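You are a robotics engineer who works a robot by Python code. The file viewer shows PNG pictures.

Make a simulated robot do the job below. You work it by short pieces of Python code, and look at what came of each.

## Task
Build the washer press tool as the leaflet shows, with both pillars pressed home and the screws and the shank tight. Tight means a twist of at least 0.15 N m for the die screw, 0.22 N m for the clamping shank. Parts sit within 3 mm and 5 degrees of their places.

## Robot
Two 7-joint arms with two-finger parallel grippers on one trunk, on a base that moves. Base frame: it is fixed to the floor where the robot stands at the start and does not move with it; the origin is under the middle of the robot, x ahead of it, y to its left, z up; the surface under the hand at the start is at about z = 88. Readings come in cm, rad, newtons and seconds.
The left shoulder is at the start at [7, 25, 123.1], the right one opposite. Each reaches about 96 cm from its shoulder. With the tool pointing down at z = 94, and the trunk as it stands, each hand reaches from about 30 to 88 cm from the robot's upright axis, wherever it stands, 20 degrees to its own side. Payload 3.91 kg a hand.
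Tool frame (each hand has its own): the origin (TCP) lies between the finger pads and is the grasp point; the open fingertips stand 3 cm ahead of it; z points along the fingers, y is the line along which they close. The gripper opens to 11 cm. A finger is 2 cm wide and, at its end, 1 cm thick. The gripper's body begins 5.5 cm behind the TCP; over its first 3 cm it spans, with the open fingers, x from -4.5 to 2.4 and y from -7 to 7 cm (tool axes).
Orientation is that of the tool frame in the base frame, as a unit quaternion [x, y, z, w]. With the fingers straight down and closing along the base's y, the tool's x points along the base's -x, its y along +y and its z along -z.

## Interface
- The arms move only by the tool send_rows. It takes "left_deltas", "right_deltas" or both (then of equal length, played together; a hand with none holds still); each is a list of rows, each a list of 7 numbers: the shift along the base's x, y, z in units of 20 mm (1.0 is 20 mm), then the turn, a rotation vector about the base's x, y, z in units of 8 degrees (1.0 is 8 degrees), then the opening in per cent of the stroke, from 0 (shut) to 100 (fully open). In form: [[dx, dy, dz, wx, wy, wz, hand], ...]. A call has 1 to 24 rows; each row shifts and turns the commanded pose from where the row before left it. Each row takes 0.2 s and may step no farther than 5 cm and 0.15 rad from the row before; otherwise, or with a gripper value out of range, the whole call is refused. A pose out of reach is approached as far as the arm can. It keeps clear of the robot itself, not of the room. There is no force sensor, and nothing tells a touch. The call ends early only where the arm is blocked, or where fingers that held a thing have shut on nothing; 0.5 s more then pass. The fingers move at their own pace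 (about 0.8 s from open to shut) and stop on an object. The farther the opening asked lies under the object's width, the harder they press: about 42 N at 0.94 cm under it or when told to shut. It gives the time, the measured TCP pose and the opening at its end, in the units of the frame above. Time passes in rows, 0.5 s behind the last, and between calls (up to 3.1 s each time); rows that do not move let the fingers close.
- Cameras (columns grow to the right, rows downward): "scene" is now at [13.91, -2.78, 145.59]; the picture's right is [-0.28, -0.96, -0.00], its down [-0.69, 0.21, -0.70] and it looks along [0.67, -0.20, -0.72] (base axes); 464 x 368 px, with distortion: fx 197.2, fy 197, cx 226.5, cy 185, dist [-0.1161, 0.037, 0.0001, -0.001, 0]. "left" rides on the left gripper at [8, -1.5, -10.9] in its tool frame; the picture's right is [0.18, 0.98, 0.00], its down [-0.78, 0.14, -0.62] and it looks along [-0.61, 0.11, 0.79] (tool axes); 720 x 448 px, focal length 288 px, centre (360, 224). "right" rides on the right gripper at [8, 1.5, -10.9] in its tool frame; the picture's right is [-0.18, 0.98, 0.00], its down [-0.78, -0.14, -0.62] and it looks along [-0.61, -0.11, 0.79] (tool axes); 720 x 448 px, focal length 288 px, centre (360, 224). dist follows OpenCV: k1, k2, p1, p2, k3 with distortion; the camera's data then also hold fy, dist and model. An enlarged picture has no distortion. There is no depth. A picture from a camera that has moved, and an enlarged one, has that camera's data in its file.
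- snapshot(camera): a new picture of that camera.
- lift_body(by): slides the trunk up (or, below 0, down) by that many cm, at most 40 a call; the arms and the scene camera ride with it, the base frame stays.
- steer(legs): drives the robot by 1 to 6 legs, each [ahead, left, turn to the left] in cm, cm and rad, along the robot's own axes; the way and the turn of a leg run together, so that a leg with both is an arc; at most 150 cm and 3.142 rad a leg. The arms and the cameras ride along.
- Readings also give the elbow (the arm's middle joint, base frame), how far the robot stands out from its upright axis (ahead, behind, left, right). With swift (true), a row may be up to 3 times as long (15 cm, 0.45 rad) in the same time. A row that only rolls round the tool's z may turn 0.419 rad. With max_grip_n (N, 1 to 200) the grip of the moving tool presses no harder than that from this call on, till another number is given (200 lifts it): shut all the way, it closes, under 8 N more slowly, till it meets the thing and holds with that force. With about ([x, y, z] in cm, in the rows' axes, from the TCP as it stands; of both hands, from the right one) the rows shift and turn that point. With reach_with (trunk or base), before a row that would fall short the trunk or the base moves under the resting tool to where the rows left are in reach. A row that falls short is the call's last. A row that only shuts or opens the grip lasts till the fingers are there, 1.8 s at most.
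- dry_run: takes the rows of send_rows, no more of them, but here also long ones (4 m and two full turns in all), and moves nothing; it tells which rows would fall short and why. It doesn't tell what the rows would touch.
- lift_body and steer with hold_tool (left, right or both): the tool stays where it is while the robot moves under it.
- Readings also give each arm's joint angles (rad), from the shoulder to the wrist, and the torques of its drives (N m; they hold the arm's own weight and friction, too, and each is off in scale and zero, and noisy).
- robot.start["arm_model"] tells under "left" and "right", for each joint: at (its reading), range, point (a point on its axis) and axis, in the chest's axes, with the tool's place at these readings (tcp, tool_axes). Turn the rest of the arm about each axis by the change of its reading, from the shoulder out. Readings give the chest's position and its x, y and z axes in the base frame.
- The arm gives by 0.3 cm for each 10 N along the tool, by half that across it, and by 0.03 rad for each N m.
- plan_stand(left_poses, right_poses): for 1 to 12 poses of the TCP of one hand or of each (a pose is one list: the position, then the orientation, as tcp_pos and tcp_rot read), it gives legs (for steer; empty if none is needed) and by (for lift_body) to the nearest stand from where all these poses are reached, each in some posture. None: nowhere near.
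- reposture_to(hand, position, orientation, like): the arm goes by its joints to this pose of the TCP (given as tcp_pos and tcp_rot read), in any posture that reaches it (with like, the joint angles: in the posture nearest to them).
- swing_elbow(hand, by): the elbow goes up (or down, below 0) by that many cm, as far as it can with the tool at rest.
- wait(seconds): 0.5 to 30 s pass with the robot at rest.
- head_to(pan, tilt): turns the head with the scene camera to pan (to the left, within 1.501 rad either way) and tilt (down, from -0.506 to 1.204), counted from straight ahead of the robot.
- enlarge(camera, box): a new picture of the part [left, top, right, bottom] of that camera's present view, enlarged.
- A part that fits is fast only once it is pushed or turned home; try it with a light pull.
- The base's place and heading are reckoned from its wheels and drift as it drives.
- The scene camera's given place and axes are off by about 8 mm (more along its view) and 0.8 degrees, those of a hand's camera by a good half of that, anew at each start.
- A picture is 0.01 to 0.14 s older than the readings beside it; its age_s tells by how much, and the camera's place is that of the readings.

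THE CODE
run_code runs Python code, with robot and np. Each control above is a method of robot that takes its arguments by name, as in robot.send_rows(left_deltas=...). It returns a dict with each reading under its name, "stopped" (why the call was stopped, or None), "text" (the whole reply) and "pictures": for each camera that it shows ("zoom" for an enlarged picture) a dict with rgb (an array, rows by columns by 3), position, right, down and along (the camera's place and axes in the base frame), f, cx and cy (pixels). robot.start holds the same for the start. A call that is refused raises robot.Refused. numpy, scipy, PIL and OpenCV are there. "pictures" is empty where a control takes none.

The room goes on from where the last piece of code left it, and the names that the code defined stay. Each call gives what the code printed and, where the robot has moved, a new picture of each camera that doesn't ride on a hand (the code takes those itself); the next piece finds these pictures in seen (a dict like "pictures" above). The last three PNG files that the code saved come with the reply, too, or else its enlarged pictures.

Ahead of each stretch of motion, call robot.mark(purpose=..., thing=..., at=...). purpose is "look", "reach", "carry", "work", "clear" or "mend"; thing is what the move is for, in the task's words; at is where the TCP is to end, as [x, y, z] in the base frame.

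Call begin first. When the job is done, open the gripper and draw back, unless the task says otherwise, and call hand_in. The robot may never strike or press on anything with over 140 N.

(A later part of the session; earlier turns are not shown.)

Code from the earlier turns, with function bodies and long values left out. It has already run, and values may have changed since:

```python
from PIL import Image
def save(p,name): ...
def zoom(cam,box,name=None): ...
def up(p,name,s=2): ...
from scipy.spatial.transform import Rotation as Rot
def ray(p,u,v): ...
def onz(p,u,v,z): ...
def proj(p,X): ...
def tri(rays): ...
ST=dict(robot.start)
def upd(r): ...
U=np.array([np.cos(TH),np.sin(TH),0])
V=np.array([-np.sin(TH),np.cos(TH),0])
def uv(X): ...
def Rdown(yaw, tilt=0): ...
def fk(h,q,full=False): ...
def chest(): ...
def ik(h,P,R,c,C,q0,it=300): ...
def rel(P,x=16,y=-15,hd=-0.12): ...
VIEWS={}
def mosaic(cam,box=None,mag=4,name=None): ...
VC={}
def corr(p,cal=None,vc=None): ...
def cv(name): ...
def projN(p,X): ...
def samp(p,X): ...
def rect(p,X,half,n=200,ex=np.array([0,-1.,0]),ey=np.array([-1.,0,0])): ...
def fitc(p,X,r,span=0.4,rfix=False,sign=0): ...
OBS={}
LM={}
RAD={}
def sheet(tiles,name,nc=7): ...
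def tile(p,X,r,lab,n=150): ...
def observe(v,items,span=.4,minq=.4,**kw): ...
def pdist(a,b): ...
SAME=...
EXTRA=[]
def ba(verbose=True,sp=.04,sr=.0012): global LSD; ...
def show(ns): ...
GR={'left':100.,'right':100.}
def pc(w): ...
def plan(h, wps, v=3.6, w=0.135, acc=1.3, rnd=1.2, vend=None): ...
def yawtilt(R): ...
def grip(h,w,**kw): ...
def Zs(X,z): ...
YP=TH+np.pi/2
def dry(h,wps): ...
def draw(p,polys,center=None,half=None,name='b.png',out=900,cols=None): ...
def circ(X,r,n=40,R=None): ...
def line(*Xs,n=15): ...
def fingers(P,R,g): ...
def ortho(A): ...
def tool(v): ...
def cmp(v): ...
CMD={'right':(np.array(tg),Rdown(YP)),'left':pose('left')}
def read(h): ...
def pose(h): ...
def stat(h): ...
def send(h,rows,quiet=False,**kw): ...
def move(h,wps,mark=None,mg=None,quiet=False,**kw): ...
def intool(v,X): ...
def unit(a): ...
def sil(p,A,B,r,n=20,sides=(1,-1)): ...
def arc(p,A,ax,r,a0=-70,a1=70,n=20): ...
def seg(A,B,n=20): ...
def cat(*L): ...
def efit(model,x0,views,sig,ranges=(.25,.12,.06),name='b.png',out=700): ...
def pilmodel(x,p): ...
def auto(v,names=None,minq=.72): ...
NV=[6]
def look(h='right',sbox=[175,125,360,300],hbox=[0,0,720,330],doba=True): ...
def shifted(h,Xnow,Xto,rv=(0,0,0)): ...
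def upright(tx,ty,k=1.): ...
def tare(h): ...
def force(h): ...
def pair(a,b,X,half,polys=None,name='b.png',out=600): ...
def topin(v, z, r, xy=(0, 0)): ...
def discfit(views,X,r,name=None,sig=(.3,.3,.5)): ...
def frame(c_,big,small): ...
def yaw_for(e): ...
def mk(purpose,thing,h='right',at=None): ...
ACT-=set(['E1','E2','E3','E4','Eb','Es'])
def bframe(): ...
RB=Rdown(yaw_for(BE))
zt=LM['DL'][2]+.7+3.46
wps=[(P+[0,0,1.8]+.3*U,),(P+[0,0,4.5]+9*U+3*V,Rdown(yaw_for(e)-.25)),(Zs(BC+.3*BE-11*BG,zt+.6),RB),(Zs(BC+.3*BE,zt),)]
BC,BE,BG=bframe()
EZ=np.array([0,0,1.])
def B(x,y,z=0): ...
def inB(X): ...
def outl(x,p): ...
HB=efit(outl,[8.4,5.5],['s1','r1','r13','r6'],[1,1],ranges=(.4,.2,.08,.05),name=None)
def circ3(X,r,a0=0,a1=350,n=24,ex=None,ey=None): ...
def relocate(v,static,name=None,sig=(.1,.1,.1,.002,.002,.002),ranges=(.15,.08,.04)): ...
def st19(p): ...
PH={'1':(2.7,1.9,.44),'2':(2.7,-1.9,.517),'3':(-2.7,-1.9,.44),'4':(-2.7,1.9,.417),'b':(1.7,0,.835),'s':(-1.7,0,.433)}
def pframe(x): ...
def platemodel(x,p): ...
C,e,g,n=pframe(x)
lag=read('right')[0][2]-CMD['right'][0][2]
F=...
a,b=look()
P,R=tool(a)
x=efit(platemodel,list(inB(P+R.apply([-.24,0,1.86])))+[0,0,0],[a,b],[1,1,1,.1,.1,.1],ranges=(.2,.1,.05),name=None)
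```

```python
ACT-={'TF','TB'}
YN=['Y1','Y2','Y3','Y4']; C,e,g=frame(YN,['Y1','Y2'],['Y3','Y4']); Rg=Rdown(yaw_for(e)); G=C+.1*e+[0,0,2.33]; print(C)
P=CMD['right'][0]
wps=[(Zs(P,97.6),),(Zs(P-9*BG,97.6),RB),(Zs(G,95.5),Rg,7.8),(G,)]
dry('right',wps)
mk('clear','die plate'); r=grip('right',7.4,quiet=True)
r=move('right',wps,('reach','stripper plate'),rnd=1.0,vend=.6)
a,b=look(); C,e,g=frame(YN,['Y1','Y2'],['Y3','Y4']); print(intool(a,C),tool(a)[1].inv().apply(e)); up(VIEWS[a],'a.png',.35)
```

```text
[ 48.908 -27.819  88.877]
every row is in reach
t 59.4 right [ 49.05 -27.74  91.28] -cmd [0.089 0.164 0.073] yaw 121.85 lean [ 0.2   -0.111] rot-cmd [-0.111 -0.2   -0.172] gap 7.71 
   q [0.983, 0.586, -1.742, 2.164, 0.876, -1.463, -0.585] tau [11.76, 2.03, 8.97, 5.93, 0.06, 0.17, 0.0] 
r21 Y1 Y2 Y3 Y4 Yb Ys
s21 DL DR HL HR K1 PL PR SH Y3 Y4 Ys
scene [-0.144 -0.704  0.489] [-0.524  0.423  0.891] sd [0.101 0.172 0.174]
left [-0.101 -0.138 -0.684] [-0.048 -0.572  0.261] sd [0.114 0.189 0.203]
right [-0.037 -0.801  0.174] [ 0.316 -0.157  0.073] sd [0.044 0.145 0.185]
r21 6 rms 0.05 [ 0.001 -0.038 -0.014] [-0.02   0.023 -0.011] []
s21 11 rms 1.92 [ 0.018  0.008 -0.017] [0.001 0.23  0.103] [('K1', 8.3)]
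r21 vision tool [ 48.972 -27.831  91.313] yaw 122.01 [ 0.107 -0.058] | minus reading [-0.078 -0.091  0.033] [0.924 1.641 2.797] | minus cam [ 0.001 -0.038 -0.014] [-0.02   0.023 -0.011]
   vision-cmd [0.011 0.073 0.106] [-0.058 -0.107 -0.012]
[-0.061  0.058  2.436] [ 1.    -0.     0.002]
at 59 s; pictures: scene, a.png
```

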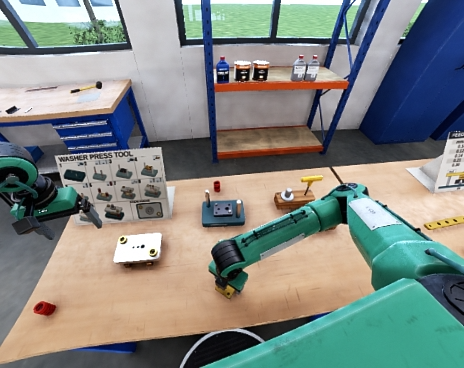

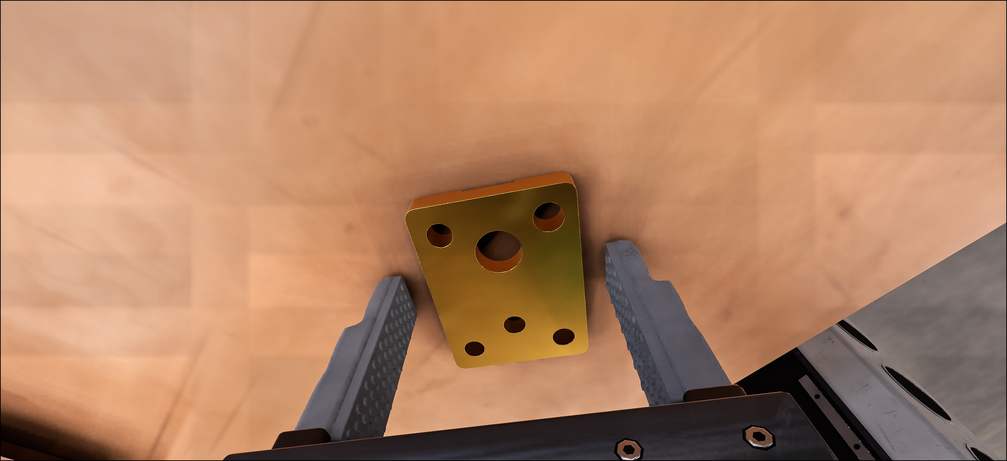

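```python
del OBS[('s21','K1')]; ACT-=set(['Y1','Y2','Y3','Y4','Yb','Ys'])
r=grip('right',0)
BC,BE,BG=bframe(); RB=Rdown(yaw_for(BE)-.004)
P=CMD['right'][0]; zt=LM['DL'][2]+.65+3.24; Gt=Zs(B(.06,-.06),zt)
wps=[(P+[0,0,3.5],),(Zs(Gt-11*BG,zt+.6),RB),(Gt,)]
r=move('right',wps,('carry','stripper plate'),rnd=1.0,vend=.7)
a,b=look(); BC,BE,BG=bframe()
def st19(p): return cat(seg(B(4,-HB[1]),B(6.9,-HB[1])),seg(B(-.5,HB[1]),B(6.9,HB[1])),seg(B(HB[0],-1),B(HB[0],4)),circ3(B(6,-3),1.0,-30,110),sil(p,B(-6,3,3),B(-6,3,6),.8),circ3(LM['PR'],.803))
relocate(a,st19)
P,R=tool(a); x=efit(platemodel,list(inB(P+R.apply([-.06,0,2.44])))+[0,0,0],[a,b],[1,1,1,.1,.1,.1],ranges=(.2,.1,.05),out=500)
C,e,g,n=pframe(x); print('bottom centre in base',inB(C-.8*n),'rot deg',np.degrees(x[3:]),'in tool',intool(a,C))
```

```text
t 60.5 right [ 49.07 -27.75  91.25] -cmd [0.109 0.154 0.043] yaw 122.00 lean [ 0.2   -0.111] rot-cmd [-0.111 -0.2   -0.016] gap 5.77 
   q [0.981, 0.586, -1.742, 2.162, 0.876, -1.463, -0.586] tau [12.3, 1.72, 9.1, 5.56, 0.14, -0.02, 0.15] 
t 63.8 right [ 75.88 -37.58  97.11] -cmd [0.214 0.113 0.04 ] yaw 68.49 lean [0.189 0.129] rot-cmd [ 0.129 -0.189 -0.121] gap 5.77 
   q [1.131, 0.56, -1.41, 1.534, 1.199, -1.475, -0.351] tau [18.93, 2.0, 13.48, 3.73, -0.04, 0.07, 0.1] 
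r22 PR
s22 HL HR K1 K2 PL PR S1 S2 SH
scene [-0.15  -0.703  0.487] [-0.524  0.427  0.892] sd [0.1   0.172 0.174]
left [-0.098 -0.137 -0.682] [-0.05  -0.574  0.262] sd [0.114 0.189 0.203]
right [-0.039 -0.803  0.175] [ 0.313 -0.157  0.074] sd [0.044 0.145 0.185]
r22 1 rms 0.03 [-0.019 -0.014 -0.005] [ 0.026 -0.034 -0.007] []
s22 9 rms 0.29 [-0.006  0.002  0.002] [-0.008  0.31   0.274] []
r22 vision tool [ 75.69  -37.68   97.142] yaw 68.58 [0.046 0.028] | minus reading [-0.19  -0.1    0.032] [-1.766  2.508  1.577] | minus cam [-0.019 -0.014 -0.005] [ 0.026 -0.034 -0.007]
   vision-cmd [0.024 0.013 0.072] [ 0.028 -0.046 -0.031]
fit [ 0.011 -0.027  0.038  0.     0.002  0.   ] inl 0.84 sd [0.003 0.004 0.005 0.    0.    0.   ]
fit [-0.044 -0.018  4.061  0.004 -0.004 -0.005] inl 1.00 sd [0.004 0.002 0.006 0.001 0.001 0.001]
bottom centre in base [-0.048 -0.016  3.261] rot deg [ 0.205 -0.233 -0.266] in tool [-0.056 -0.017  2.391]
at 64 s; pictures: scene, b.png
```

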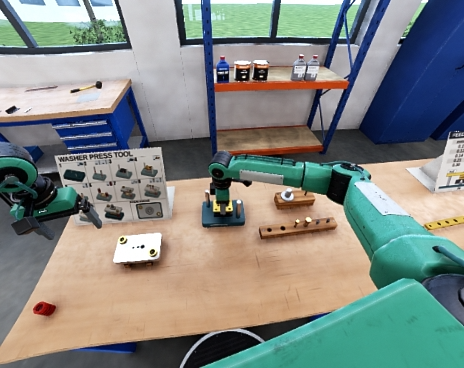

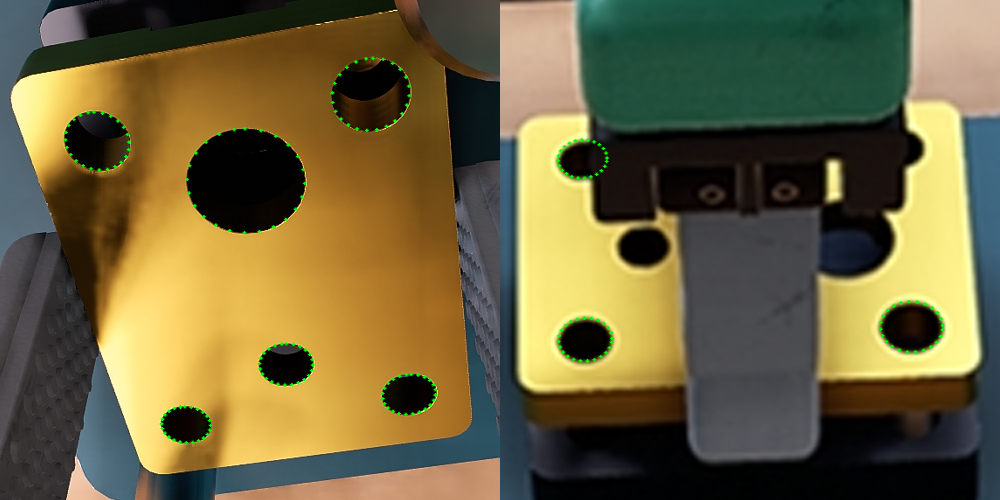

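```python
tare('right')
P,R=shifted('right',C-.8*n,B(0,0,2.7),-.6*x[3:])
r=move('right',[(P,R),(P+[0,0,-1.27],)],('carry','stripper plate'),v=.4,acc=.4,rnd=.08); F=force('right')
a,b=look(); pair(a,b,B(0,0,2),7,out=500)
P,R=tool(a); x=efit(platemodel,list(inB(P+R.apply([-.06,0,2.4])))+[0,0,0],[a,b],[1,1,1,.1,.1,.1],ranges=(.2,.1,.05),name=None)
show(['S1','S2','K1','K2','B2'])
Image.fromarray(np.hstack([draw(cv(v),[LM['S1']],LM['S1']-[0,0,1],2.5,name=None,out=450)['rgb'] for v in('r1','s1',b)])).save('a.png')
```

```text
t 65.2 right [ 75.76 -37.56  95.64] -cmd [0.088 0.177 0.401] yaw 68.97 lean [ 0.065 -0.094] rot-cmd [ 0.029 -0.204  0.197] gap 5.77 
   q [1.112, 0.55, -1.417, 1.508, 1.183, -1.454, -0.37] tau [16.16, 0.09, 10.4, 3.45, 0.41, 0.22, -0.03] 
   force on the world [-1.05   2.171 -6.529] dtau [-2.77 -1.91 -3.08 -0.28  0.45  0.15 -0.13]
r23 DL PR
s23 DL DR HL HR K1 K2 PL PR S1 S2 SH
scene [-0.155 -0.701  0.488] [-0.522  0.427  0.892] sd [0.099 0.172 0.173]
left [-0.093 -0.133 -0.677] [-0.05  -0.574  0.263] sd [0.113 0.189 0.202]
right [-0.042 -0.808  0.178] [ 0.306 -0.159  0.073] sd [0.044 0.145 0.185]
r23 2 rms 0.19 [-0.039 -0.025 -0.01 ] [ 0.216 -0.123  0.114] []
s23 11 rms 0.34 [0.009 0.013 0.001] [-0.142  0.233  0.652] []
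r23 vision tool [ 75.692 -37.71   95.675] yaw 69.00 [-0.04  -0.166] | minus reading [-0.068 -0.15   0.035] [-1.243  1.827  0.586] | minus cam [-0.039 -0.025 -0.01 ] [ 0.216 -0.123  0.114]
   vision-cmd [0.021 0.027 0.436] [-0.042 -0.1    0.231]
fit [ 0.012 -0.01   2.61   0.001 -0.001  0.003] inl 0.90 sd [0.004 0.002 0.007 0.001 0.001 0.001]
S1 [ 54.051 -69.547  92.683] uv [ 71.841 -50.962] r 0.345 sd [0.047 0.045 0.243]
S2 [ 52.719 -73.845  92.683] uv [ 71.808 -55.462] r 0.350 sd [0.048 0.048 0.243]
K1 [ 56.862 -60.473  94.794] uv [ 71.91  -41.463] r 0.616 sd [0.04  0.031 0.236]
K2 [ 55.528 -64.77   94.795] uv [ 71.875 -45.963] r 1.022 sd [0.042 0.033 0.237]
B2 [ 51.848 -76.615  90.904] uv [ 71.774 -58.365] r 0.411 sd [0.061 0.071 0.261]
at 65 s; pictures: scene, b.png, a.png
```

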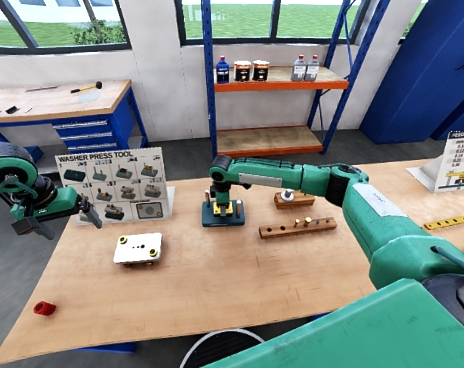

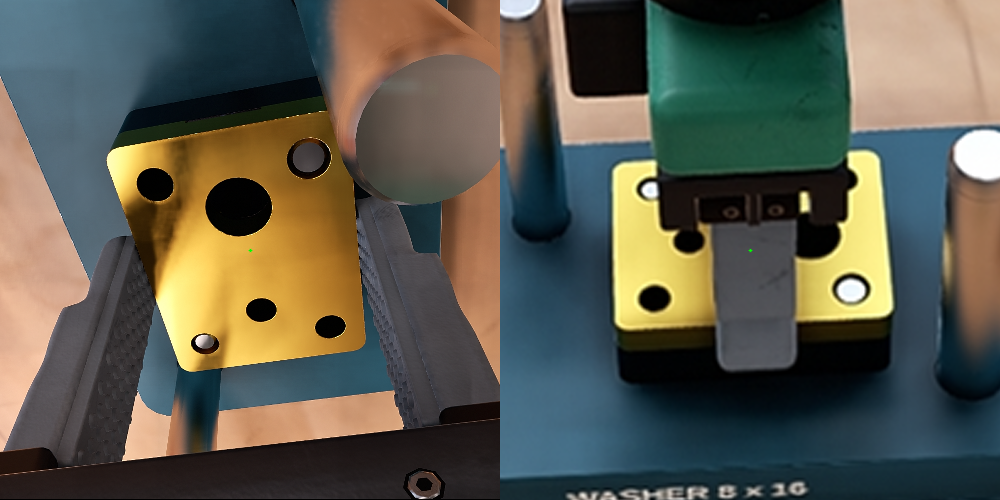

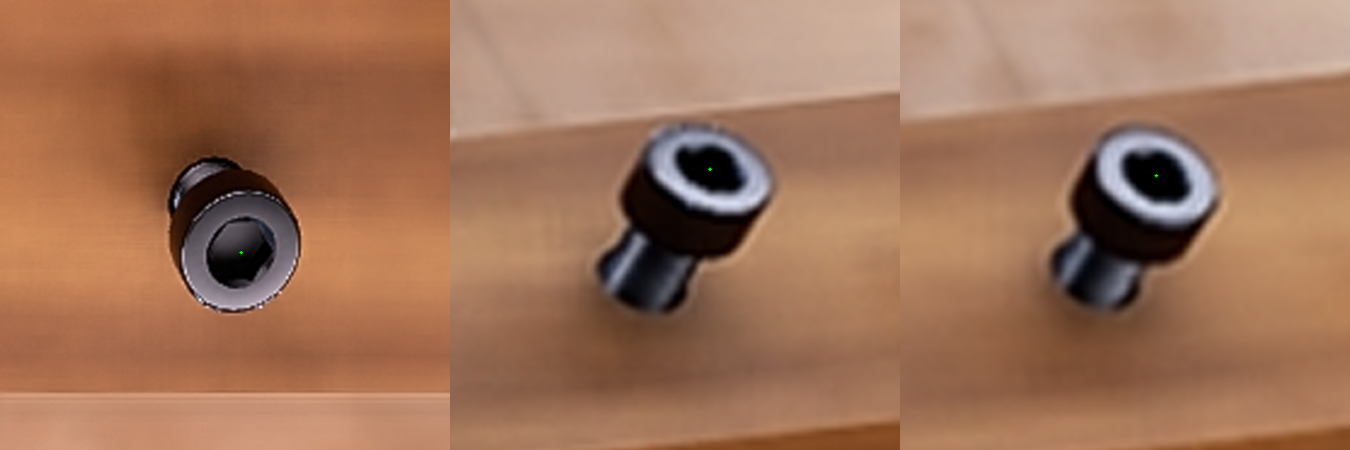

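```python
def toolcam(v):
    p=dict(cv(v)); P,R=tool(v); Ri=R.inv(); p.update(position=Ri.apply(p['position']-P),right=Ri.apply(p['right']),down=Ri.apply(p['down']),along=Ri.apply(p['along'])); return p
ims=[];QS={}
for s in (1,-1):
    for v in ('r4','r12','r16','r1'):
        g_=VIEWS[v]['st']['right_finger_gap']; X=np.array([.95,s*g_/2,3.]); q=draw(toolcam(v),[X],X,.5,name=None,out=300); QS[(v,s)]=q; ims.append(q['rgb'])
sheet(ims,'a.png',4); print(toolcam('r4')['position'])
```

```text
[  8.556   1.523 -10.252]
at 65 s; pictures: a.png
```

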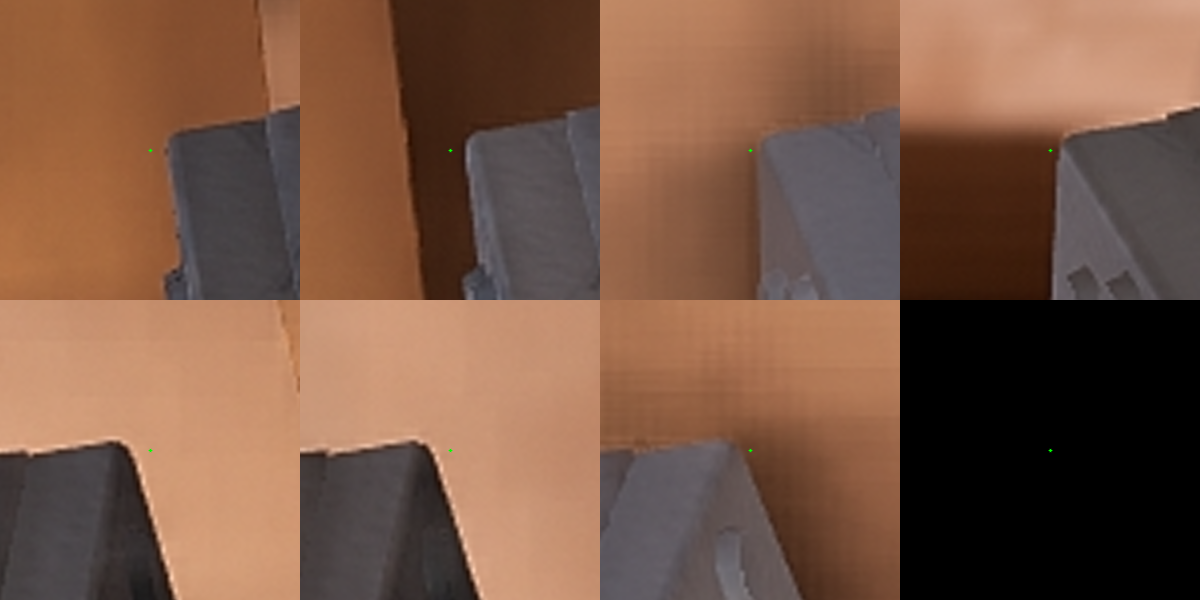

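```python
G=LM['S1']+[-.02,.06,2.42]
P=CMD['right'][0]
wps=[(Zs(P,98.6),),(Zs(P-11.5*BG,100),RB,2.8),(Zs(G,99.8),Rdown(YP)),(G,)]
dry('right',wps)
mk('clear','stripper plate'); r=grip('right',7.2,quiet=True)
r=move('right',wps,('reach','die screw'),rnd=1.0,vend=.6)
for k,nm in (('1','AB'),('3','AF'),('b','Ab'),('s','As'),('2','A2'),('4','A4')):
    LM[nm]=B(PH[k][0],PH[k][1],2.6); RAD[nm]=PH[k][2]; ACT.add(nm)
SAME.append(['AB','AF','Ab','As','A2','A4']); ACT-={'DL','DR'}
EXTRA.append(lambda c,L:[(L['AF'][2]-L['HL'][2]-2.6)/.02] if 'AF' in L else [])
a,b=look(); print(intool(a,LM['S1'])); up(VIEWS[a],'a.png',.35)
P,R=tool(a); X=discfit([a],LM['S1'],.63,name='b.png',sig=(.3,.3,.02)); print(intool(a,X))
```

```text
every row is in reach
t 71.0 right [ 53.97 -69.29  95.15] -cmd [-0.061  0.197  0.047] yaw 73.17 lean [-0.389  0.139] rot-cmd [ 0.139  0.389 -0.038] gap 2.77 
   q [0.899, 1.41, -1.396, 1.874, 1.312, -1.14, -0.885] tau [8.26, 16.11, 11.25, 2.03, 0.02, 0.07, 0.14] 
r24 S1
s24 AB AF Ab As HL HR K1 K2 PL PR S1 SH
scene [-0.164 -0.711  0.492] [-0.526  0.443  0.897] sd [0.096 0.171 0.173]
left [-0.106 -0.129 -0.672] [-0.051 -0.589  0.271] sd [0.112 0.187 0.202]
right [-0.037 -0.809  0.168] [ 0.31  -0.169  0.085] sd [0.042 0.144 0.184]
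r24 1 rms 0.30 [ 0.014 -0.032 -0.015] [-0.03  -0.013  0.001] []
s24 12 rms 0.16 [-0.01   0.008  0.012] [-0.023  0.285  0.146] []
r24 vision tool [ 54.    -69.326  95.076] yaw 73.29 [-0.313  0.247] | minus reading [ 0.03  -0.036 -0.074] [ 1.89  -1.336  2.211] | minus cam [ 0.014 -0.032 -0.015] [-0.03  -0.013  0.001]
   vision-cmd [-0.03   0.16  -0.026] [0.247 0.313 0.089]
[ 0.189 -0.103  2.355]
fit [ 54.006 -69.527  92.725] inl 0.87 sd [0.006 0.011 0.017]
[ 0.197 -0.078  2.35 ]
at 71 s; pictures: scene, a.png, b.png
```

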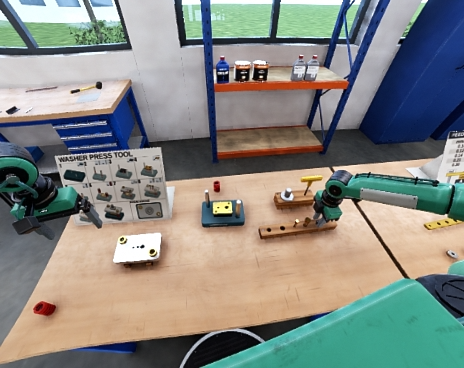

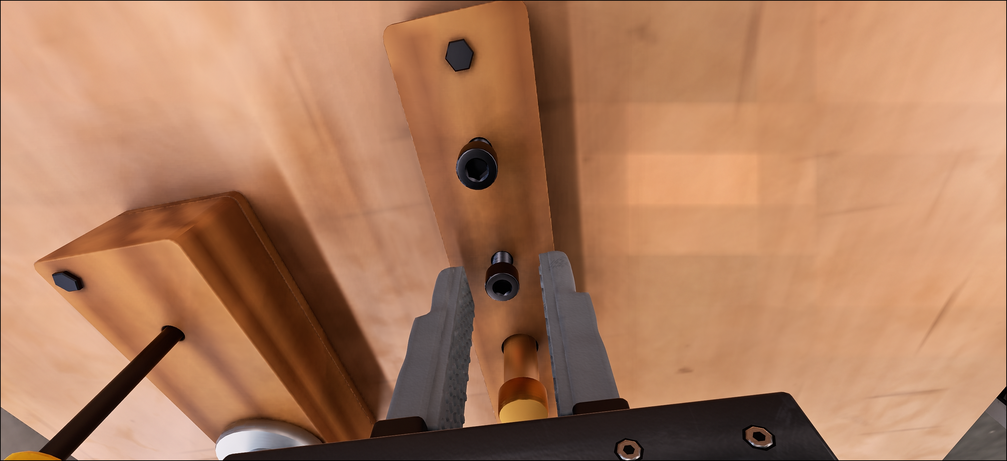

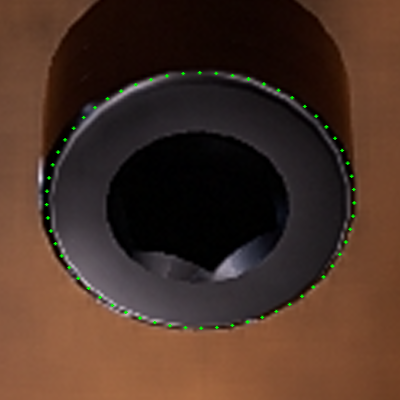

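```python
d=X-tool(a)[0]; d[2]=.07
mk('reach','die screw',at=CMD['right'][0]+d)
r=send('right',[list(d/2)+[0,0,0,pc(2.0)],[0,0,0,0,0,0,0]]); ACT.discard('S1')
P=CMD['right'][0]; YW=np.radians(200); print(LM['AF'])
wps=[(Zs(P,103.2),),(Zs(B(-1.5,-8.5),102),Rdown(np.radians(170))),(Zs(LM['AF'],101.1),Rdown(YW))]
dry('right',wps)
r=move('right',wps,('carry','die screw'),rnd=1.0,vend=.7)
a,b=look(); up(VIEWS[a],'a.png',.35); P,R=tool(a); pair(a,b,P+R.apply([0,0,5.5]),4,[circ(LM['AF'],.44)],out=550)
```

```text
t 71.7 right [ 54.02 -69.54  95.05] -cmd [-0.016  0.148 -0.123] yaw 73.17 lean [0.092 0.068] rot-cmd [ 0.068 -0.092 -0.038] gap 1.14 
   q [0.897, 1.415, -1.396, 1.874, 1.309, -1.131, -0.887] tau [7.99, 16.63, 11.29, 1.72, 0.07, 0.04, 0.06] 
[ 74.939 -34.447  93.27 ]
every row is in reach
t 77.4 right [ 75.03 -34.25 101.05] -cmd [ 0.091  0.197 -0.05 ] yaw -160.19 lean [-0.113 -0.02 ] rot-cmd [-0.02   0.113 -0.19 ] gap 1.14 
   q [1.265, 0.534, -1.522, 1.595, 1.304, -1.468, -2.539] tau [17.03, 0.82, 12.82, 2.76, 0.0, 0.22, 0.04] 
r25 A2 A4 AB AF Ab As
s25 AB AF Ab As HR K1 K2 PR S2 SH
scene [-0.142 -0.703  0.467] [-0.542  0.421  0.87 ] sd [0.091 0.17  0.17 ]
left [-0.092 -0.164 -0.702] [-0.035 -0.572  0.246] sd [0.102 0.184 0.199]
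right [-0.006 -0.803  0.164] [ 0.32  -0.146  0.065] sd [0.03  0.143 0.182]
r25 6 rms 0.05 [ 0.022 -0.032  0.013] [-0.146 -0.068  0.017] []
s25 10 rms 0.14 [ 0.     0.003 -0.004] [-0.053  0.271  0.281] []
r25 vision tool [ 74.965 -34.273 101.132] yaw -159.93 [0.061 0.115] | minus reading [-0.065 -0.023  0.082] [ 2.346 -3.039  4.467] | minus cam [ 0.022 -0.032  0.013] [-0.146 -0.068  0.017]
   vision-cmd [0.027 0.174 0.032] [ 0.115 -0.061  0.066]
at 77 s; pictures: scene, a.png, b.png
```

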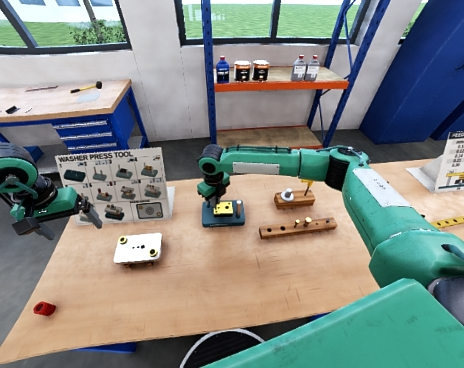

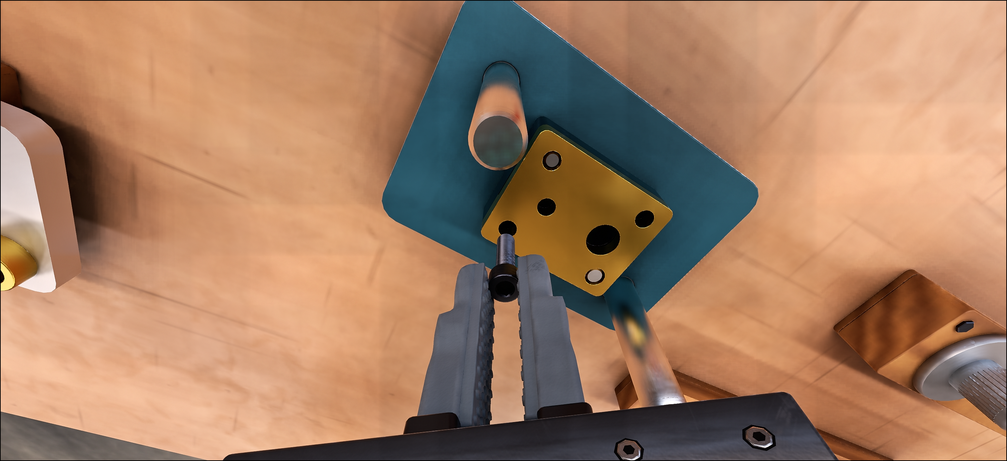

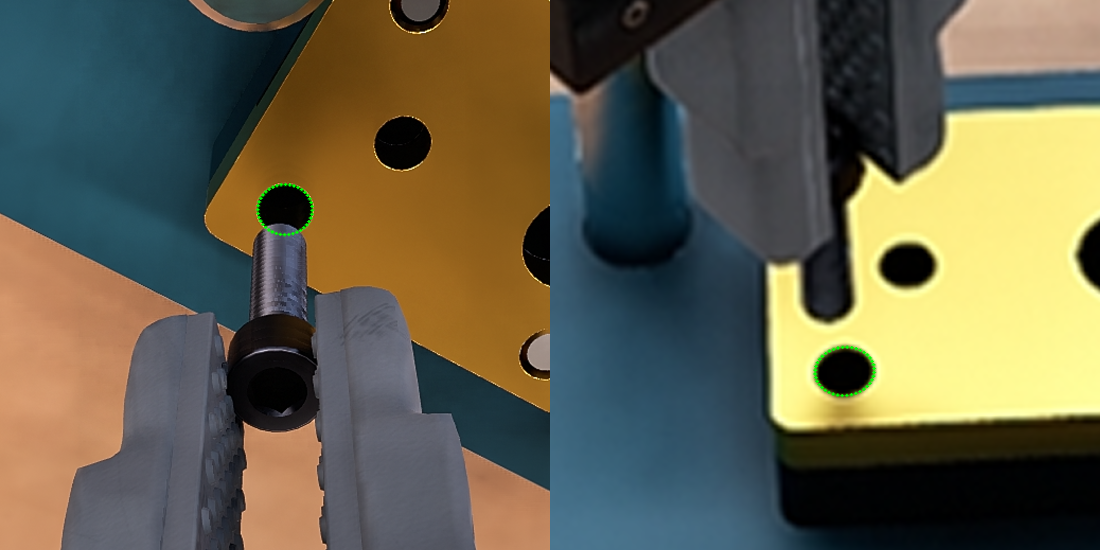

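```python
def scrmodel(x,p):
    A=x[:3]; ax=unit(np.array([x[3],x[4],1])); r=x[5]
    if p['cam']=='scene': return cat(sil(p,A+ax*.3,A+ax*1.1,r,10),arc(p,A+.08*ax,ax,r,-60,60,10))
    return cat(sil(p,A+ax*.3,A+ax*2.2,r),arc(p,A+.08*ax,ax,r,-70,70),arc(p,A+ax*x[6],ax,.37,0,350,30))
P,R=tool(a); x=efit(scrmodel,list(P+R.apply([0,0,6.5]))+[0,0,.39,4.1],[a,b],[1,1,1,.05,.05,.03,.3],ranges=(.2,.12,.08,.05),out=500)
ax=unit(np.array([x[3],x[4],1])); print('tip-hole',x[:3]-LM['AF'],'in tool',intool(a,x[:3]),intool(a,x[:3]+x[6]*ax)); BC,BE,BG=bframe(); print(inB(LM['AF']),inB(LM['AB']))
```

```text
fit [ 75.061 -34.319  94.813   0.005   0.012   0.383   3.998] inl 0.95 sd [0.006 0.003 0.012 0.006 0.001 0.002 0.038]
tip-hole [0.168 0.11  1.539] in tool [0.064 0.085 6.319] [0.106 0.041 2.322]
[-2.707 -1.922  2.605] [2.669 1.895 2.606]
at 77 s; pictures: b.png
```

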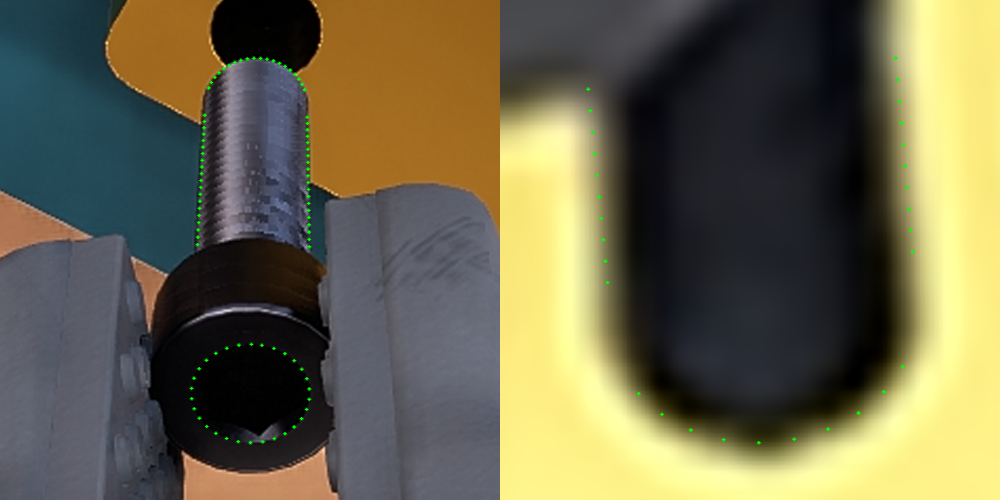

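```python
IN=intool(a,x[:3])
r=move('right',[shifted('right',x[:3],LM['AF']+[0,0,.3],upright(x[3],x[4],.4))],('carry','die screw'),v=.8,acc=.5)
a,b=look(); P,R=tool(a); x=efit(scrmodel,list(P+R.apply(IN))+[0,0,.385,4.0],[a,b],[1,1,.05,.02,.02,.01,.1],ranges=(.12,.08,.05),name=None)
print('tip-hole',x[:3]-LM['AF'],'in tool',intool(a,x[:3]),'by rigid',P+R.apply(IN)-LM['AF']); pair(a,b,LM['AF']+[0,0,.5],1.5,[circ(LM['AF'],.44),circ(x[:3],.385)],out=450)
```

```text
t 78.4 right [ 74.88 -34.38  99.77] -cmd [ 0.122  0.207 -0.09 ] yaw -160.19 lean [-0.113 -0.02 ] rot-cmd [-0.296  0.231 -0.19 ] gap 1.14 
   q [1.246, 0.534, -1.529, 1.587, 1.288, -1.45, -2.543] tau [18.09, 1.68, 12.86, 2.38, -0.02, 0.11, 0.0] 
r26 A2 A4 AB AF Ab As
s26 AB AF Ab As HL K1 K2 PR S2 SH
scene [-0.159 -0.712  0.481] [-0.539  0.429  0.886] sd [0.09  0.17  0.169]
left [-0.089 -0.137 -0.68 ] [-0.041 -0.575  0.263] sd [0.1   0.184 0.199]
right [-0.03  -0.804  0.176] [ 0.315 -0.155  0.078] sd [0.027 0.143 0.181]
r26 6 rms 0.21 [-0.075  0.051  0.029] [0.233 0.175 0.6  ] []
s26 10 rms 0.15 [-0.002  0.001 -0.001] [-0.053  0.169  0.045] []
r26 vision tool [ 74.839 -34.46   99.79 ] yaw -160.05 [-0.093  0.02 ] | minus reading [-0.041 -0.08   0.02 ] [ 0.694 -0.344  2.399] | minus cam [-0.075  0.051  0.029] [0.233 0.175 0.6  ]
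   vision-cmd [ 0.081  0.127 -0.07 ] [-0.257  0.211 -0.052]
fit [ 74.881 -34.49   93.442   0.01    0.013   0.396   3.992] inl 0.95 sd [0.008 0.003 0.015 0.006 0.001 0.002 0.034]
tip-hole [-0.059 -0.052  0.187] in tool [0.038 0.048 6.348] by rigid [-0.023 -0.078  0.216]
at 78 s; pictures: scene, b.png
```

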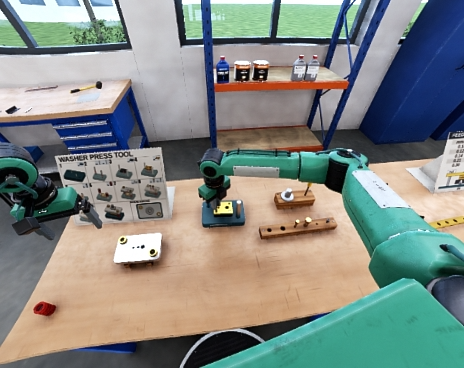

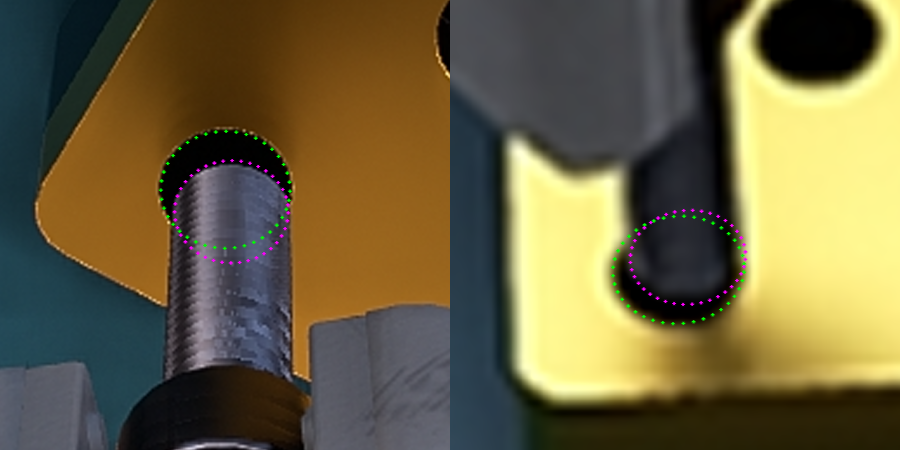

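```python
tare('right')
P=CMD['right'][0]+[.03,.04,0]
r=move('right',[(P+[0,0,-.1],),(P+[0,0,-.8],)],('carry','die screw'),v=.35,acc=.4,rnd=.03); F=force('right')
lag=read('right')[0][2]-CMD['right'][0][2]
if lag<.25 and F[2]>-6:
    r=move('right',[(CMD['right'][0]+[0,0,-2.25],)],('carry','die screw'),v=.5,acc=.4); F=force('right')
a,b=look()
def headz(v,n,zt=2.35,name=None):
    P,R=tool(v); X=discfit([v],P+R.apply([0.05,0,zt]),.63,name=name,sig=(.3,.3,.3)); p=cv(v); Y,e_=tri([(p['position'],unit(X-p['position'])),(LM[n],EZ)])
    print('   head top over plate %.3f'%(Y[2]-LM[n][2]),e_,'free fit',X-LM[n],'in tool',intool(v,Y)); return Y
Y=headz(a,'AF'); pair(a,b,LM['AF']+[0,0,.8],2,[circ(LM['AF'],.44),circ(Y,.63)],out=450)
```

```text
t 79.5 right [ 74.9  -34.35  99.1 ] -cmd [0.112 0.197 0.04 ] yaw -160.19 lean [-0.113 -0.02 ] rot-cmd [-0.296  0.231 -0.19 ] gap 1.14 
   q [1.237, 0.529, -1.532, 1.578, 1.279, -1.44, -2.546] tau [17.32, 1.0, 12.29, 2.65, 0.01, 0.16, 0.15] 
   force on the world [-0.113  0.552 -1.389] dtau [-0.77 -0.68 -0.57  0.27  0.03  0.05  0.15]
t 80.9 right [ 74.86 -34.49  96.98] -cmd [0.072 0.057 0.17 ] yaw -160.19 lean [ 0.02  -0.113] rot-cmd [-0.389  0.098 -0.19 ] gap 1.14 
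   q [1.21, 0.52, -1.543, 1.552, 1.255, -1.41, -2.555] tau [14.88, 0.2, 9.48, 3.15, 0.62, 0.18, 0.1] 
   force on the world [-2.558  2.289 -6.363] dtau [-3.21 -1.48 -3.38  0.77  0.64  0.07  0.1 ]
r27 A2 A4 AB Ab As PL
s27 AB Ab K1 K2 PR S2 SH
scene [-0.115 -0.737  0.507] [-0.567  0.405  0.905] sd [0.085 0.169 0.168]
left [-0.123 -0.123 -0.685] [-0.027 -0.552  0.286] sd [0.097 0.183 0.199]
right [-0.038 -0.82   0.177] [ 0.308 -0.137  0.094] sd [0.025 0.142 0.181]
r27 6 rms 0.17 [0.036 0.024 0.062] [-0.771  0.015  0.249] []
s27 7 rms 0.14 [-0.     0.006 -0.002] [0.03  0.182 0.365] []
r27 vision tool [ 74.881 -34.473  96.985] yaw -159.97 [-0.038  0.064] | minus reading [0.021 0.017 0.005] [3.084 1.008 3.82 ] | minus cam [0.036 0.024 0.062] [-0.771  0.015  0.249]
   vision-cmd [0.093 0.075 0.175] [-0.213  0.155  0.029]
fit [ 74.651 -34.472  94.099] inl 0.77 sd [0.028 0.005 0.042]
   head top over plate 1.283 [0.009, 0.009] free fit [-0.287 -0.03   0.859] in tool [ 0.067 -0.015  2.462]
at 81 s; pictures: scene, b.png
```

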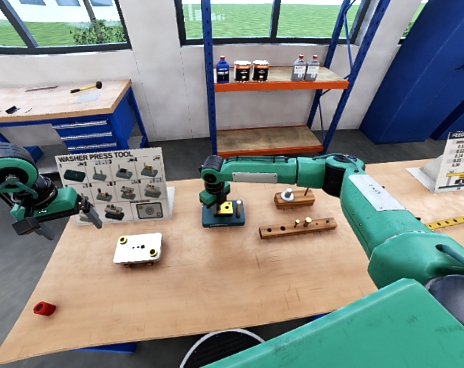

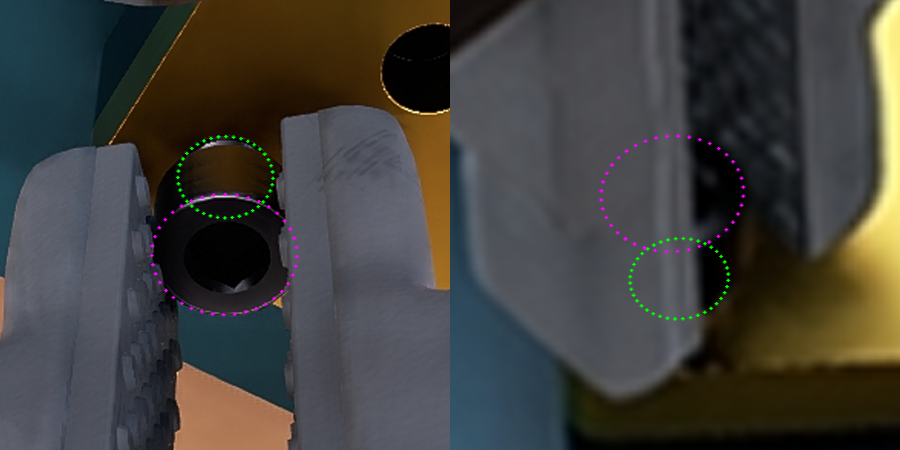

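```python
def rollrows(h,ang,dz=0,step=.40,g=None,dxy=(0,0)):
    n=int(np.ceil(abs(ang)/step))+1; w=np.ones(n)
    if n>2: w[0]=w[-1]=.5
    w/=w.sum(); z=CMD[h][1].apply([0,0,1])
    return [list(np.array([dxy[0],dxy[1],dz])*k/2)+list(z*ang*k/np.radians(8))+[GR[h] if g is None else pc(g)] for k in w]
def q7(h='right'): return ST[h+'_joint angles'][6]
mk('work','die screw')
ang=2.85-q7()
try: r=send('right',rollrows('right',ang,-.125*ang/6.283,.36))
except robot.Refused as ex: print(ex)
F=force('right')
a,b=look(); Y=headz(a,'AF'); pair(a,b,LM['AF']+[0,0,.8],3,[circ(LM['AF'],.44),circ(Y,.63)],out=450)
```

```text
t 84.7 right [ 74.97 -34.51  96.86] -cmd [0.182 0.037 0.157] yaw -109.54 lean [0.094 0.066] rot-cmd [-0.211  0.023  0.146] gap 1.14 
   q [0.737, 0.342, -0.819, 1.55, 0.75, -1.831, 2.578] tau [12.78, 0.46, 6.18, 5.83, 0.88, -0.02, 0.02] 
   force on the world [-5.178  5.162 -5.791] dtau [-5.31 -1.22 -6.68  3.45  0.9  -0.13  0.02]
r28 A4 AB As PL
s28 AB Ab HR PR SH
scene [-0.111 -0.753  0.496] [-0.59   0.385  0.905] sd [0.082 0.169 0.168]
left [-0.102 -0.115 -0.694] [-0.017 -0.529  0.29 ] sd [0.096 0.182 0.199]
right [-0.044 -0.822  0.203] [ 0.29  -0.107  0.096] sd [0.023 0.142 0.18 ]
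r28 4 rms 2.86 [ 0.006 -0.092  0.003] [-0.332 -0.543  0.977] [('AB', 7.9)]
s28 5 rms 0.17 [ 0.004 -0.002 -0.001] [-0.006  0.022  0.028] []
r28 vision tool [ 74.929 -34.502  96.777] yaw -109.57 [0.165 0.03 ] | minus reading [-0.041  0.008 -0.083] [-0.628 -1.243 -0.581] | minus cam [ 0.006 -0.092  0.003] [-0.332 -0.543  0.977]
   vision-cmd [0.141 0.045 0.074] [-0.247 -0.048  0.113]
fit [ 74.841 -34.572  94.094] inl 0.67 sd [0.015 0.026 0.044]
   head top over plate 1.132 [0.003, 0.003] free fit [-0.093 -0.152  0.868] in tool [ 0.076 -0.031  2.42 ]
at 85 s; pictures: scene, b.png
```

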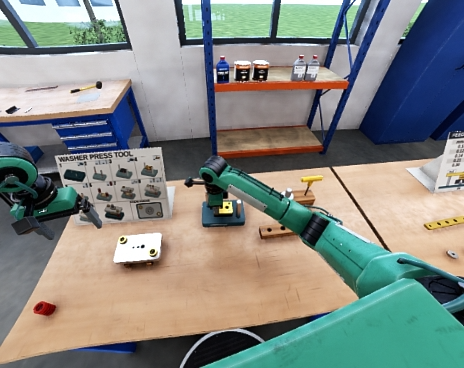

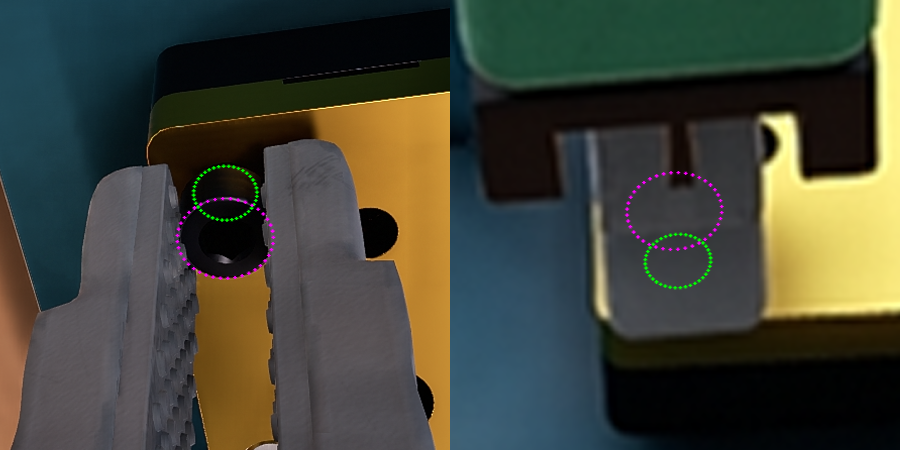

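```python
del OBS[('r28','AB')]
def stroke(h,thing,ang=5.0,feed=.11,open_=2.1,up_=0,dxy=(0,0),back=None,step=.36,mg=None):
    mk('work',thing,h)
    send(h,[[0,0,0,0,0,0,pc(open_)]]+rollrows(h,-(back or ang),up_,.41,open_,dxy)+[[0,0,0,0,0,0,0]],**({'max_grip_n':mg} if mg else {}))
    r=send(h,rollrows(h,ang,-feed,step)); print('   elbow',ST[h+'_elbow']); return r
r=stroke('right','die screw',5.0,.12,up_=.05,back=5.3); F=force('right')
a,b=look(); Y=headz(a,'AF')
def headpics(vs,name='b.png',zt=2.4,half=1.0):
    ims=[draw(toolcam(v),[np.array([0,0,zt])],np.array([0,0,zt]),half,name=None,out=330)['rgb'] for v in vs]; Image.fromarray((255*(np.hstack(ims)/255.)**.5).astype(np.uint8)).save(name)
headpics(['r27','r28',a])
```

```text
t 88.8 right [ 74.91 -34.53  96.71] -cmd [ 0.122  0.017 -0.043] yaw -166.10 lean [0.086 0.241] rot-cmd [-0.035  0.032 -0.089] gap 1.14 
   q [1.203, 0.522, -1.538, 1.55, 1.253, -1.407, -2.454] tau [17.89, -0.68, 12.42, 3.35, 0.38, 0.3, 0.08] 
t 92.2 right [ 74.98 -34.5   96.61] -cmd [ 0.192  0.047 -0.023] yaw -92.84 lean [0.245 0.075] rot-cmd [-0.2   -0.127 -0.343] gap 1.14 
   q [0.777, 0.377, -0.894, 1.55, 0.812, -1.784, 2.327] tau [14.37, 0.3, 7.13, 6.34, 0.91, 0.01, 0.11] 
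   elbow [45.85, -57.09, 108.95]
   force on the world [-5.156  4.927 -3.573] dtau [-3.72 -1.38 -5.73  3.96  0.93 -0.1   0.11]
r29 PL
s29 AB Ab HL HR PR SH
scene [-0.105 -0.749  0.505] [-0.585  0.387  0.91 ] sd [0.082 0.169 0.168]
left [-0.113 -0.115 -0.691] [-0.02  -0.534  0.295] sd [0.095 0.182 0.199]
right [-0.041 -0.828  0.202] [ 0.291 -0.118  0.095] sd [0.022 0.142 0.18 ]
r29 1 rms 0.10 [ 0.013  0.051 -0.047] [-0.101  0.127  0.109] []
s29 6 rms 0.24 [-0.007  0.012  0.017] [-0.047 -0.028  0.131] []
r29 vision tool [ 74.936 -34.522  96.556] yaw -92.78 [0.321 0.18 ] | minus reading [-0.044 -0.022 -0.054] [ 1.828 -1.328  0.944] | minus cam [ 0.013  0.051 -0.047] [-0.101  0.127  0.109]
   vision-cmd [ 0.149  0.025 -0.076] [-0.095 -0.202 -0.29 ]
fit [ 74.956 -34.386  94.368] inl 0.87 sd [0.007 0.026 0.039]
   head top over plate 1.071 [0.007, 0.007] free fit [0.024 0.043 1.14 ] in tool [ 0.084 -0.014  2.258]
at 92 s; pictures: scene, b.png
```

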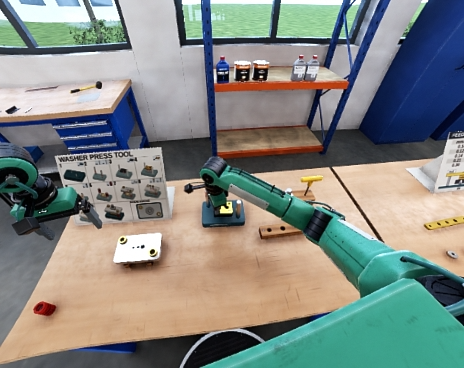

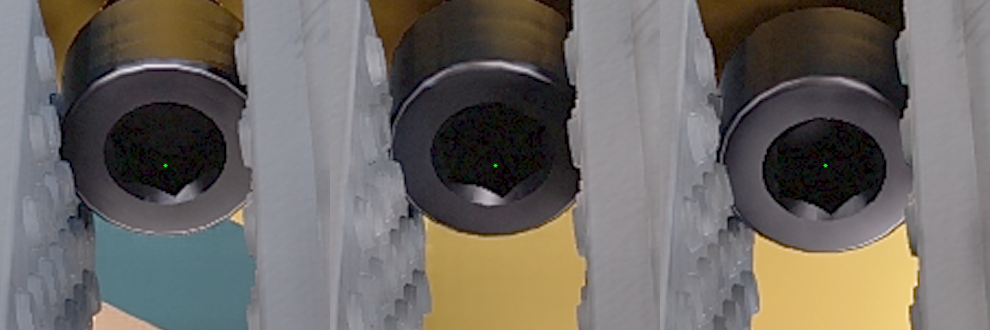

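```python
def closeup(h='right'):
    NV[0]+=1; v='c'+str(NV[0]); mosaic(h,[300,165,420,239],6,v); return v
def stroke(h,thing,ang=5.0,feed=.1,open_=2.1,up_=0,dxy=(0,0),back=None,step=.36,mg=None):
    mk('work',thing,h)
    send(h,[[0,0,0,0,0,0,pc(open_)]]+rollrows(h,-(back or ang),up_,.41,open_,dxy)+[[0,0,0,0,0,0,0]],**({'max_grip_n':mg} if mg else {})); v0=closeup(h)
    r=send(h,rollrows(h,ang,-feed,step)); return [v0,closeup(h)]
vs=stroke('right','die screw',up_=.22)
a,b=look(); Y=headz(a,'AF'); headpics(vs)
```

```text
t 96.4 right [ 74.87 -34.5   96.87] -cmd [0.082 0.047 0.017] yaw -165.64 lean [0.17  0.483] rot-cmd [ 0.206 -0.055  0.38 ] gap 1.14 
   q [1.204, 0.524, -1.543, 1.553, 1.251, -1.401, -2.461] tau [17.35, -0.37, 12.73, 3.49, 0.17, 0.16, 0.06] 
t 100.1 right [ 75.01 -34.48  96.69] -cmd [ 0.222  0.067 -0.063] yaw -93.00 lean [0.249 0.237] rot-cmd [-0.038 -0.13  -0.505] gap 1.13 
   q [0.775, 0.379, -0.89, 1.552, 0.812, -1.787, 2.328] tau [13.87, -1.0, 7.7, 7.54, 1.32, -0.26, 0.09] 
r32 PL
s32 AB Ab HL HR PR SH
scene [-0.094 -0.747  0.512] [-0.586  0.386  0.914] sd [0.082 0.169 0.168]
left [-0.125 -0.116 -0.692] [-0.019 -0.535  0.3  ] sd [0.095 0.182 0.199]
right [-0.035 -0.836  0.2  ] [ 0.287 -0.123  0.095] sd [0.021 0.142 0.18 ]
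r32 1 rms 0.12 [ 0.053  0.059 -0.031] [-0.101  0.147  0.105] []
s32 6 rms 0.23 [-0.005  0.005  0.006] [-0.041  0.206  0.044] []
r32 vision tool [ 74.923 -34.566  96.702] yaw -92.89 [0.223 0.205] | minus reading [-0.087 -0.086  0.012] [-0.563  0.451  1.919] | minus cam [ 0.053  0.059 -0.031] [-0.101  0.147  0.105]
   vision-cmd [ 0.135 -0.019 -0.051] [-0.07  -0.104 -0.395]
fit [ 74.96  -34.366  94.332] inl 0.83 sd [0.007 0.024 0.037]
   head top over plate 0.987 [0.009, 0.009] free fit [0.035 0.071 1.103] in tool [ 0.119 -0.005  2.486]
at 100 s; pictures: scene, b.png
```

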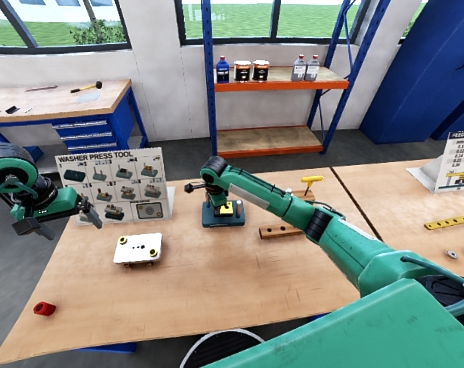

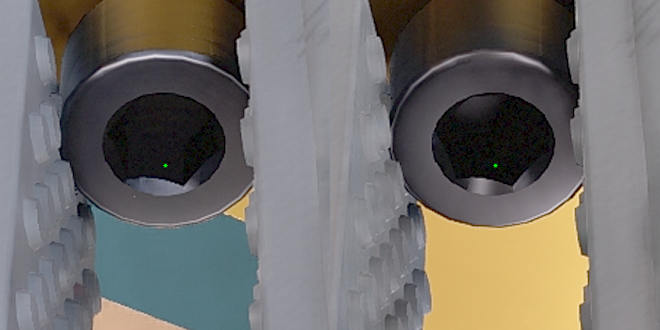

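```python
vs=stroke('right','die screw',up_=-.03)
a,b=look(); Y=headz(a,'AF'); headpics(vs)
```

```text
t 104.2 right [ 74.9  -34.56  96.68] -cmd [ 0.112 -0.013 -0.043] yaw -165.75 lean [0.199 0.256] rot-cmd [-0.021 -0.083  0.266] gap 1.19 
   q [1.213, 0.524, -1.559, 1.552, 1.26, -1.391, -2.456] tau [17.19, 0.15, 12.59, 3.95, 0.63, 0.38, 0.14] 
t 107.6 right [ 75.08 -34.53  96.63] -cmd [0.292 0.017 0.007] yaw -92.59 lean [ 0.162 -0.004] rot-cmd [-0.28  -0.044 -0.098] gap 1.18 
   q [0.778, 0.38, -0.901, 1.548, 0.815, -1.78, 2.325] tau [14.52, -0.58, 7.92, 6.96, 1.4, -0.07, 0.13] 
r35 PL
s35 AB Ab HL HR PR SH
scene [-0.087 -0.744  0.513] [-0.587  0.385  0.913] sd [0.081 0.168 0.168]
left [-0.132 -0.122 -0.695] [-0.017 -0.535  0.298] sd [0.095 0.182 0.199]
right [-0.028 -0.838  0.196] [ 0.289 -0.124  0.092] sd [0.02  0.142 0.18 ]
r35 1 rms 0.11 [0.077 0.032 0.011] [-0.04   0.087  0.028] []
s35 6 rms 0.23 [-0.004 -0.002 -0.003] [-0.021  0.283 -0.047] []
r35 vision tool [ 74.901 -34.551  96.555] yaw -92.54 [0.199 0.071] | minus reading [-0.179 -0.021 -0.075] [ 1.304 -0.652  0.93 ] | minus cam [0.077 0.032 0.011] [-0.04   0.087  0.028]
   vision-cmd [ 0.113 -0.004 -0.068] [-0.205 -0.082 -0.045]
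fit [ 74.928 -34.395  94.187] inl 0.82 sd [0.007 0.025 0.037]
   head top over plate 0.887 [0.0, 0.0] free fit [0.009 0.045 0.956] in tool [0.108 0.005 2.436]
at 108 s; pictures: scene, b.png
```

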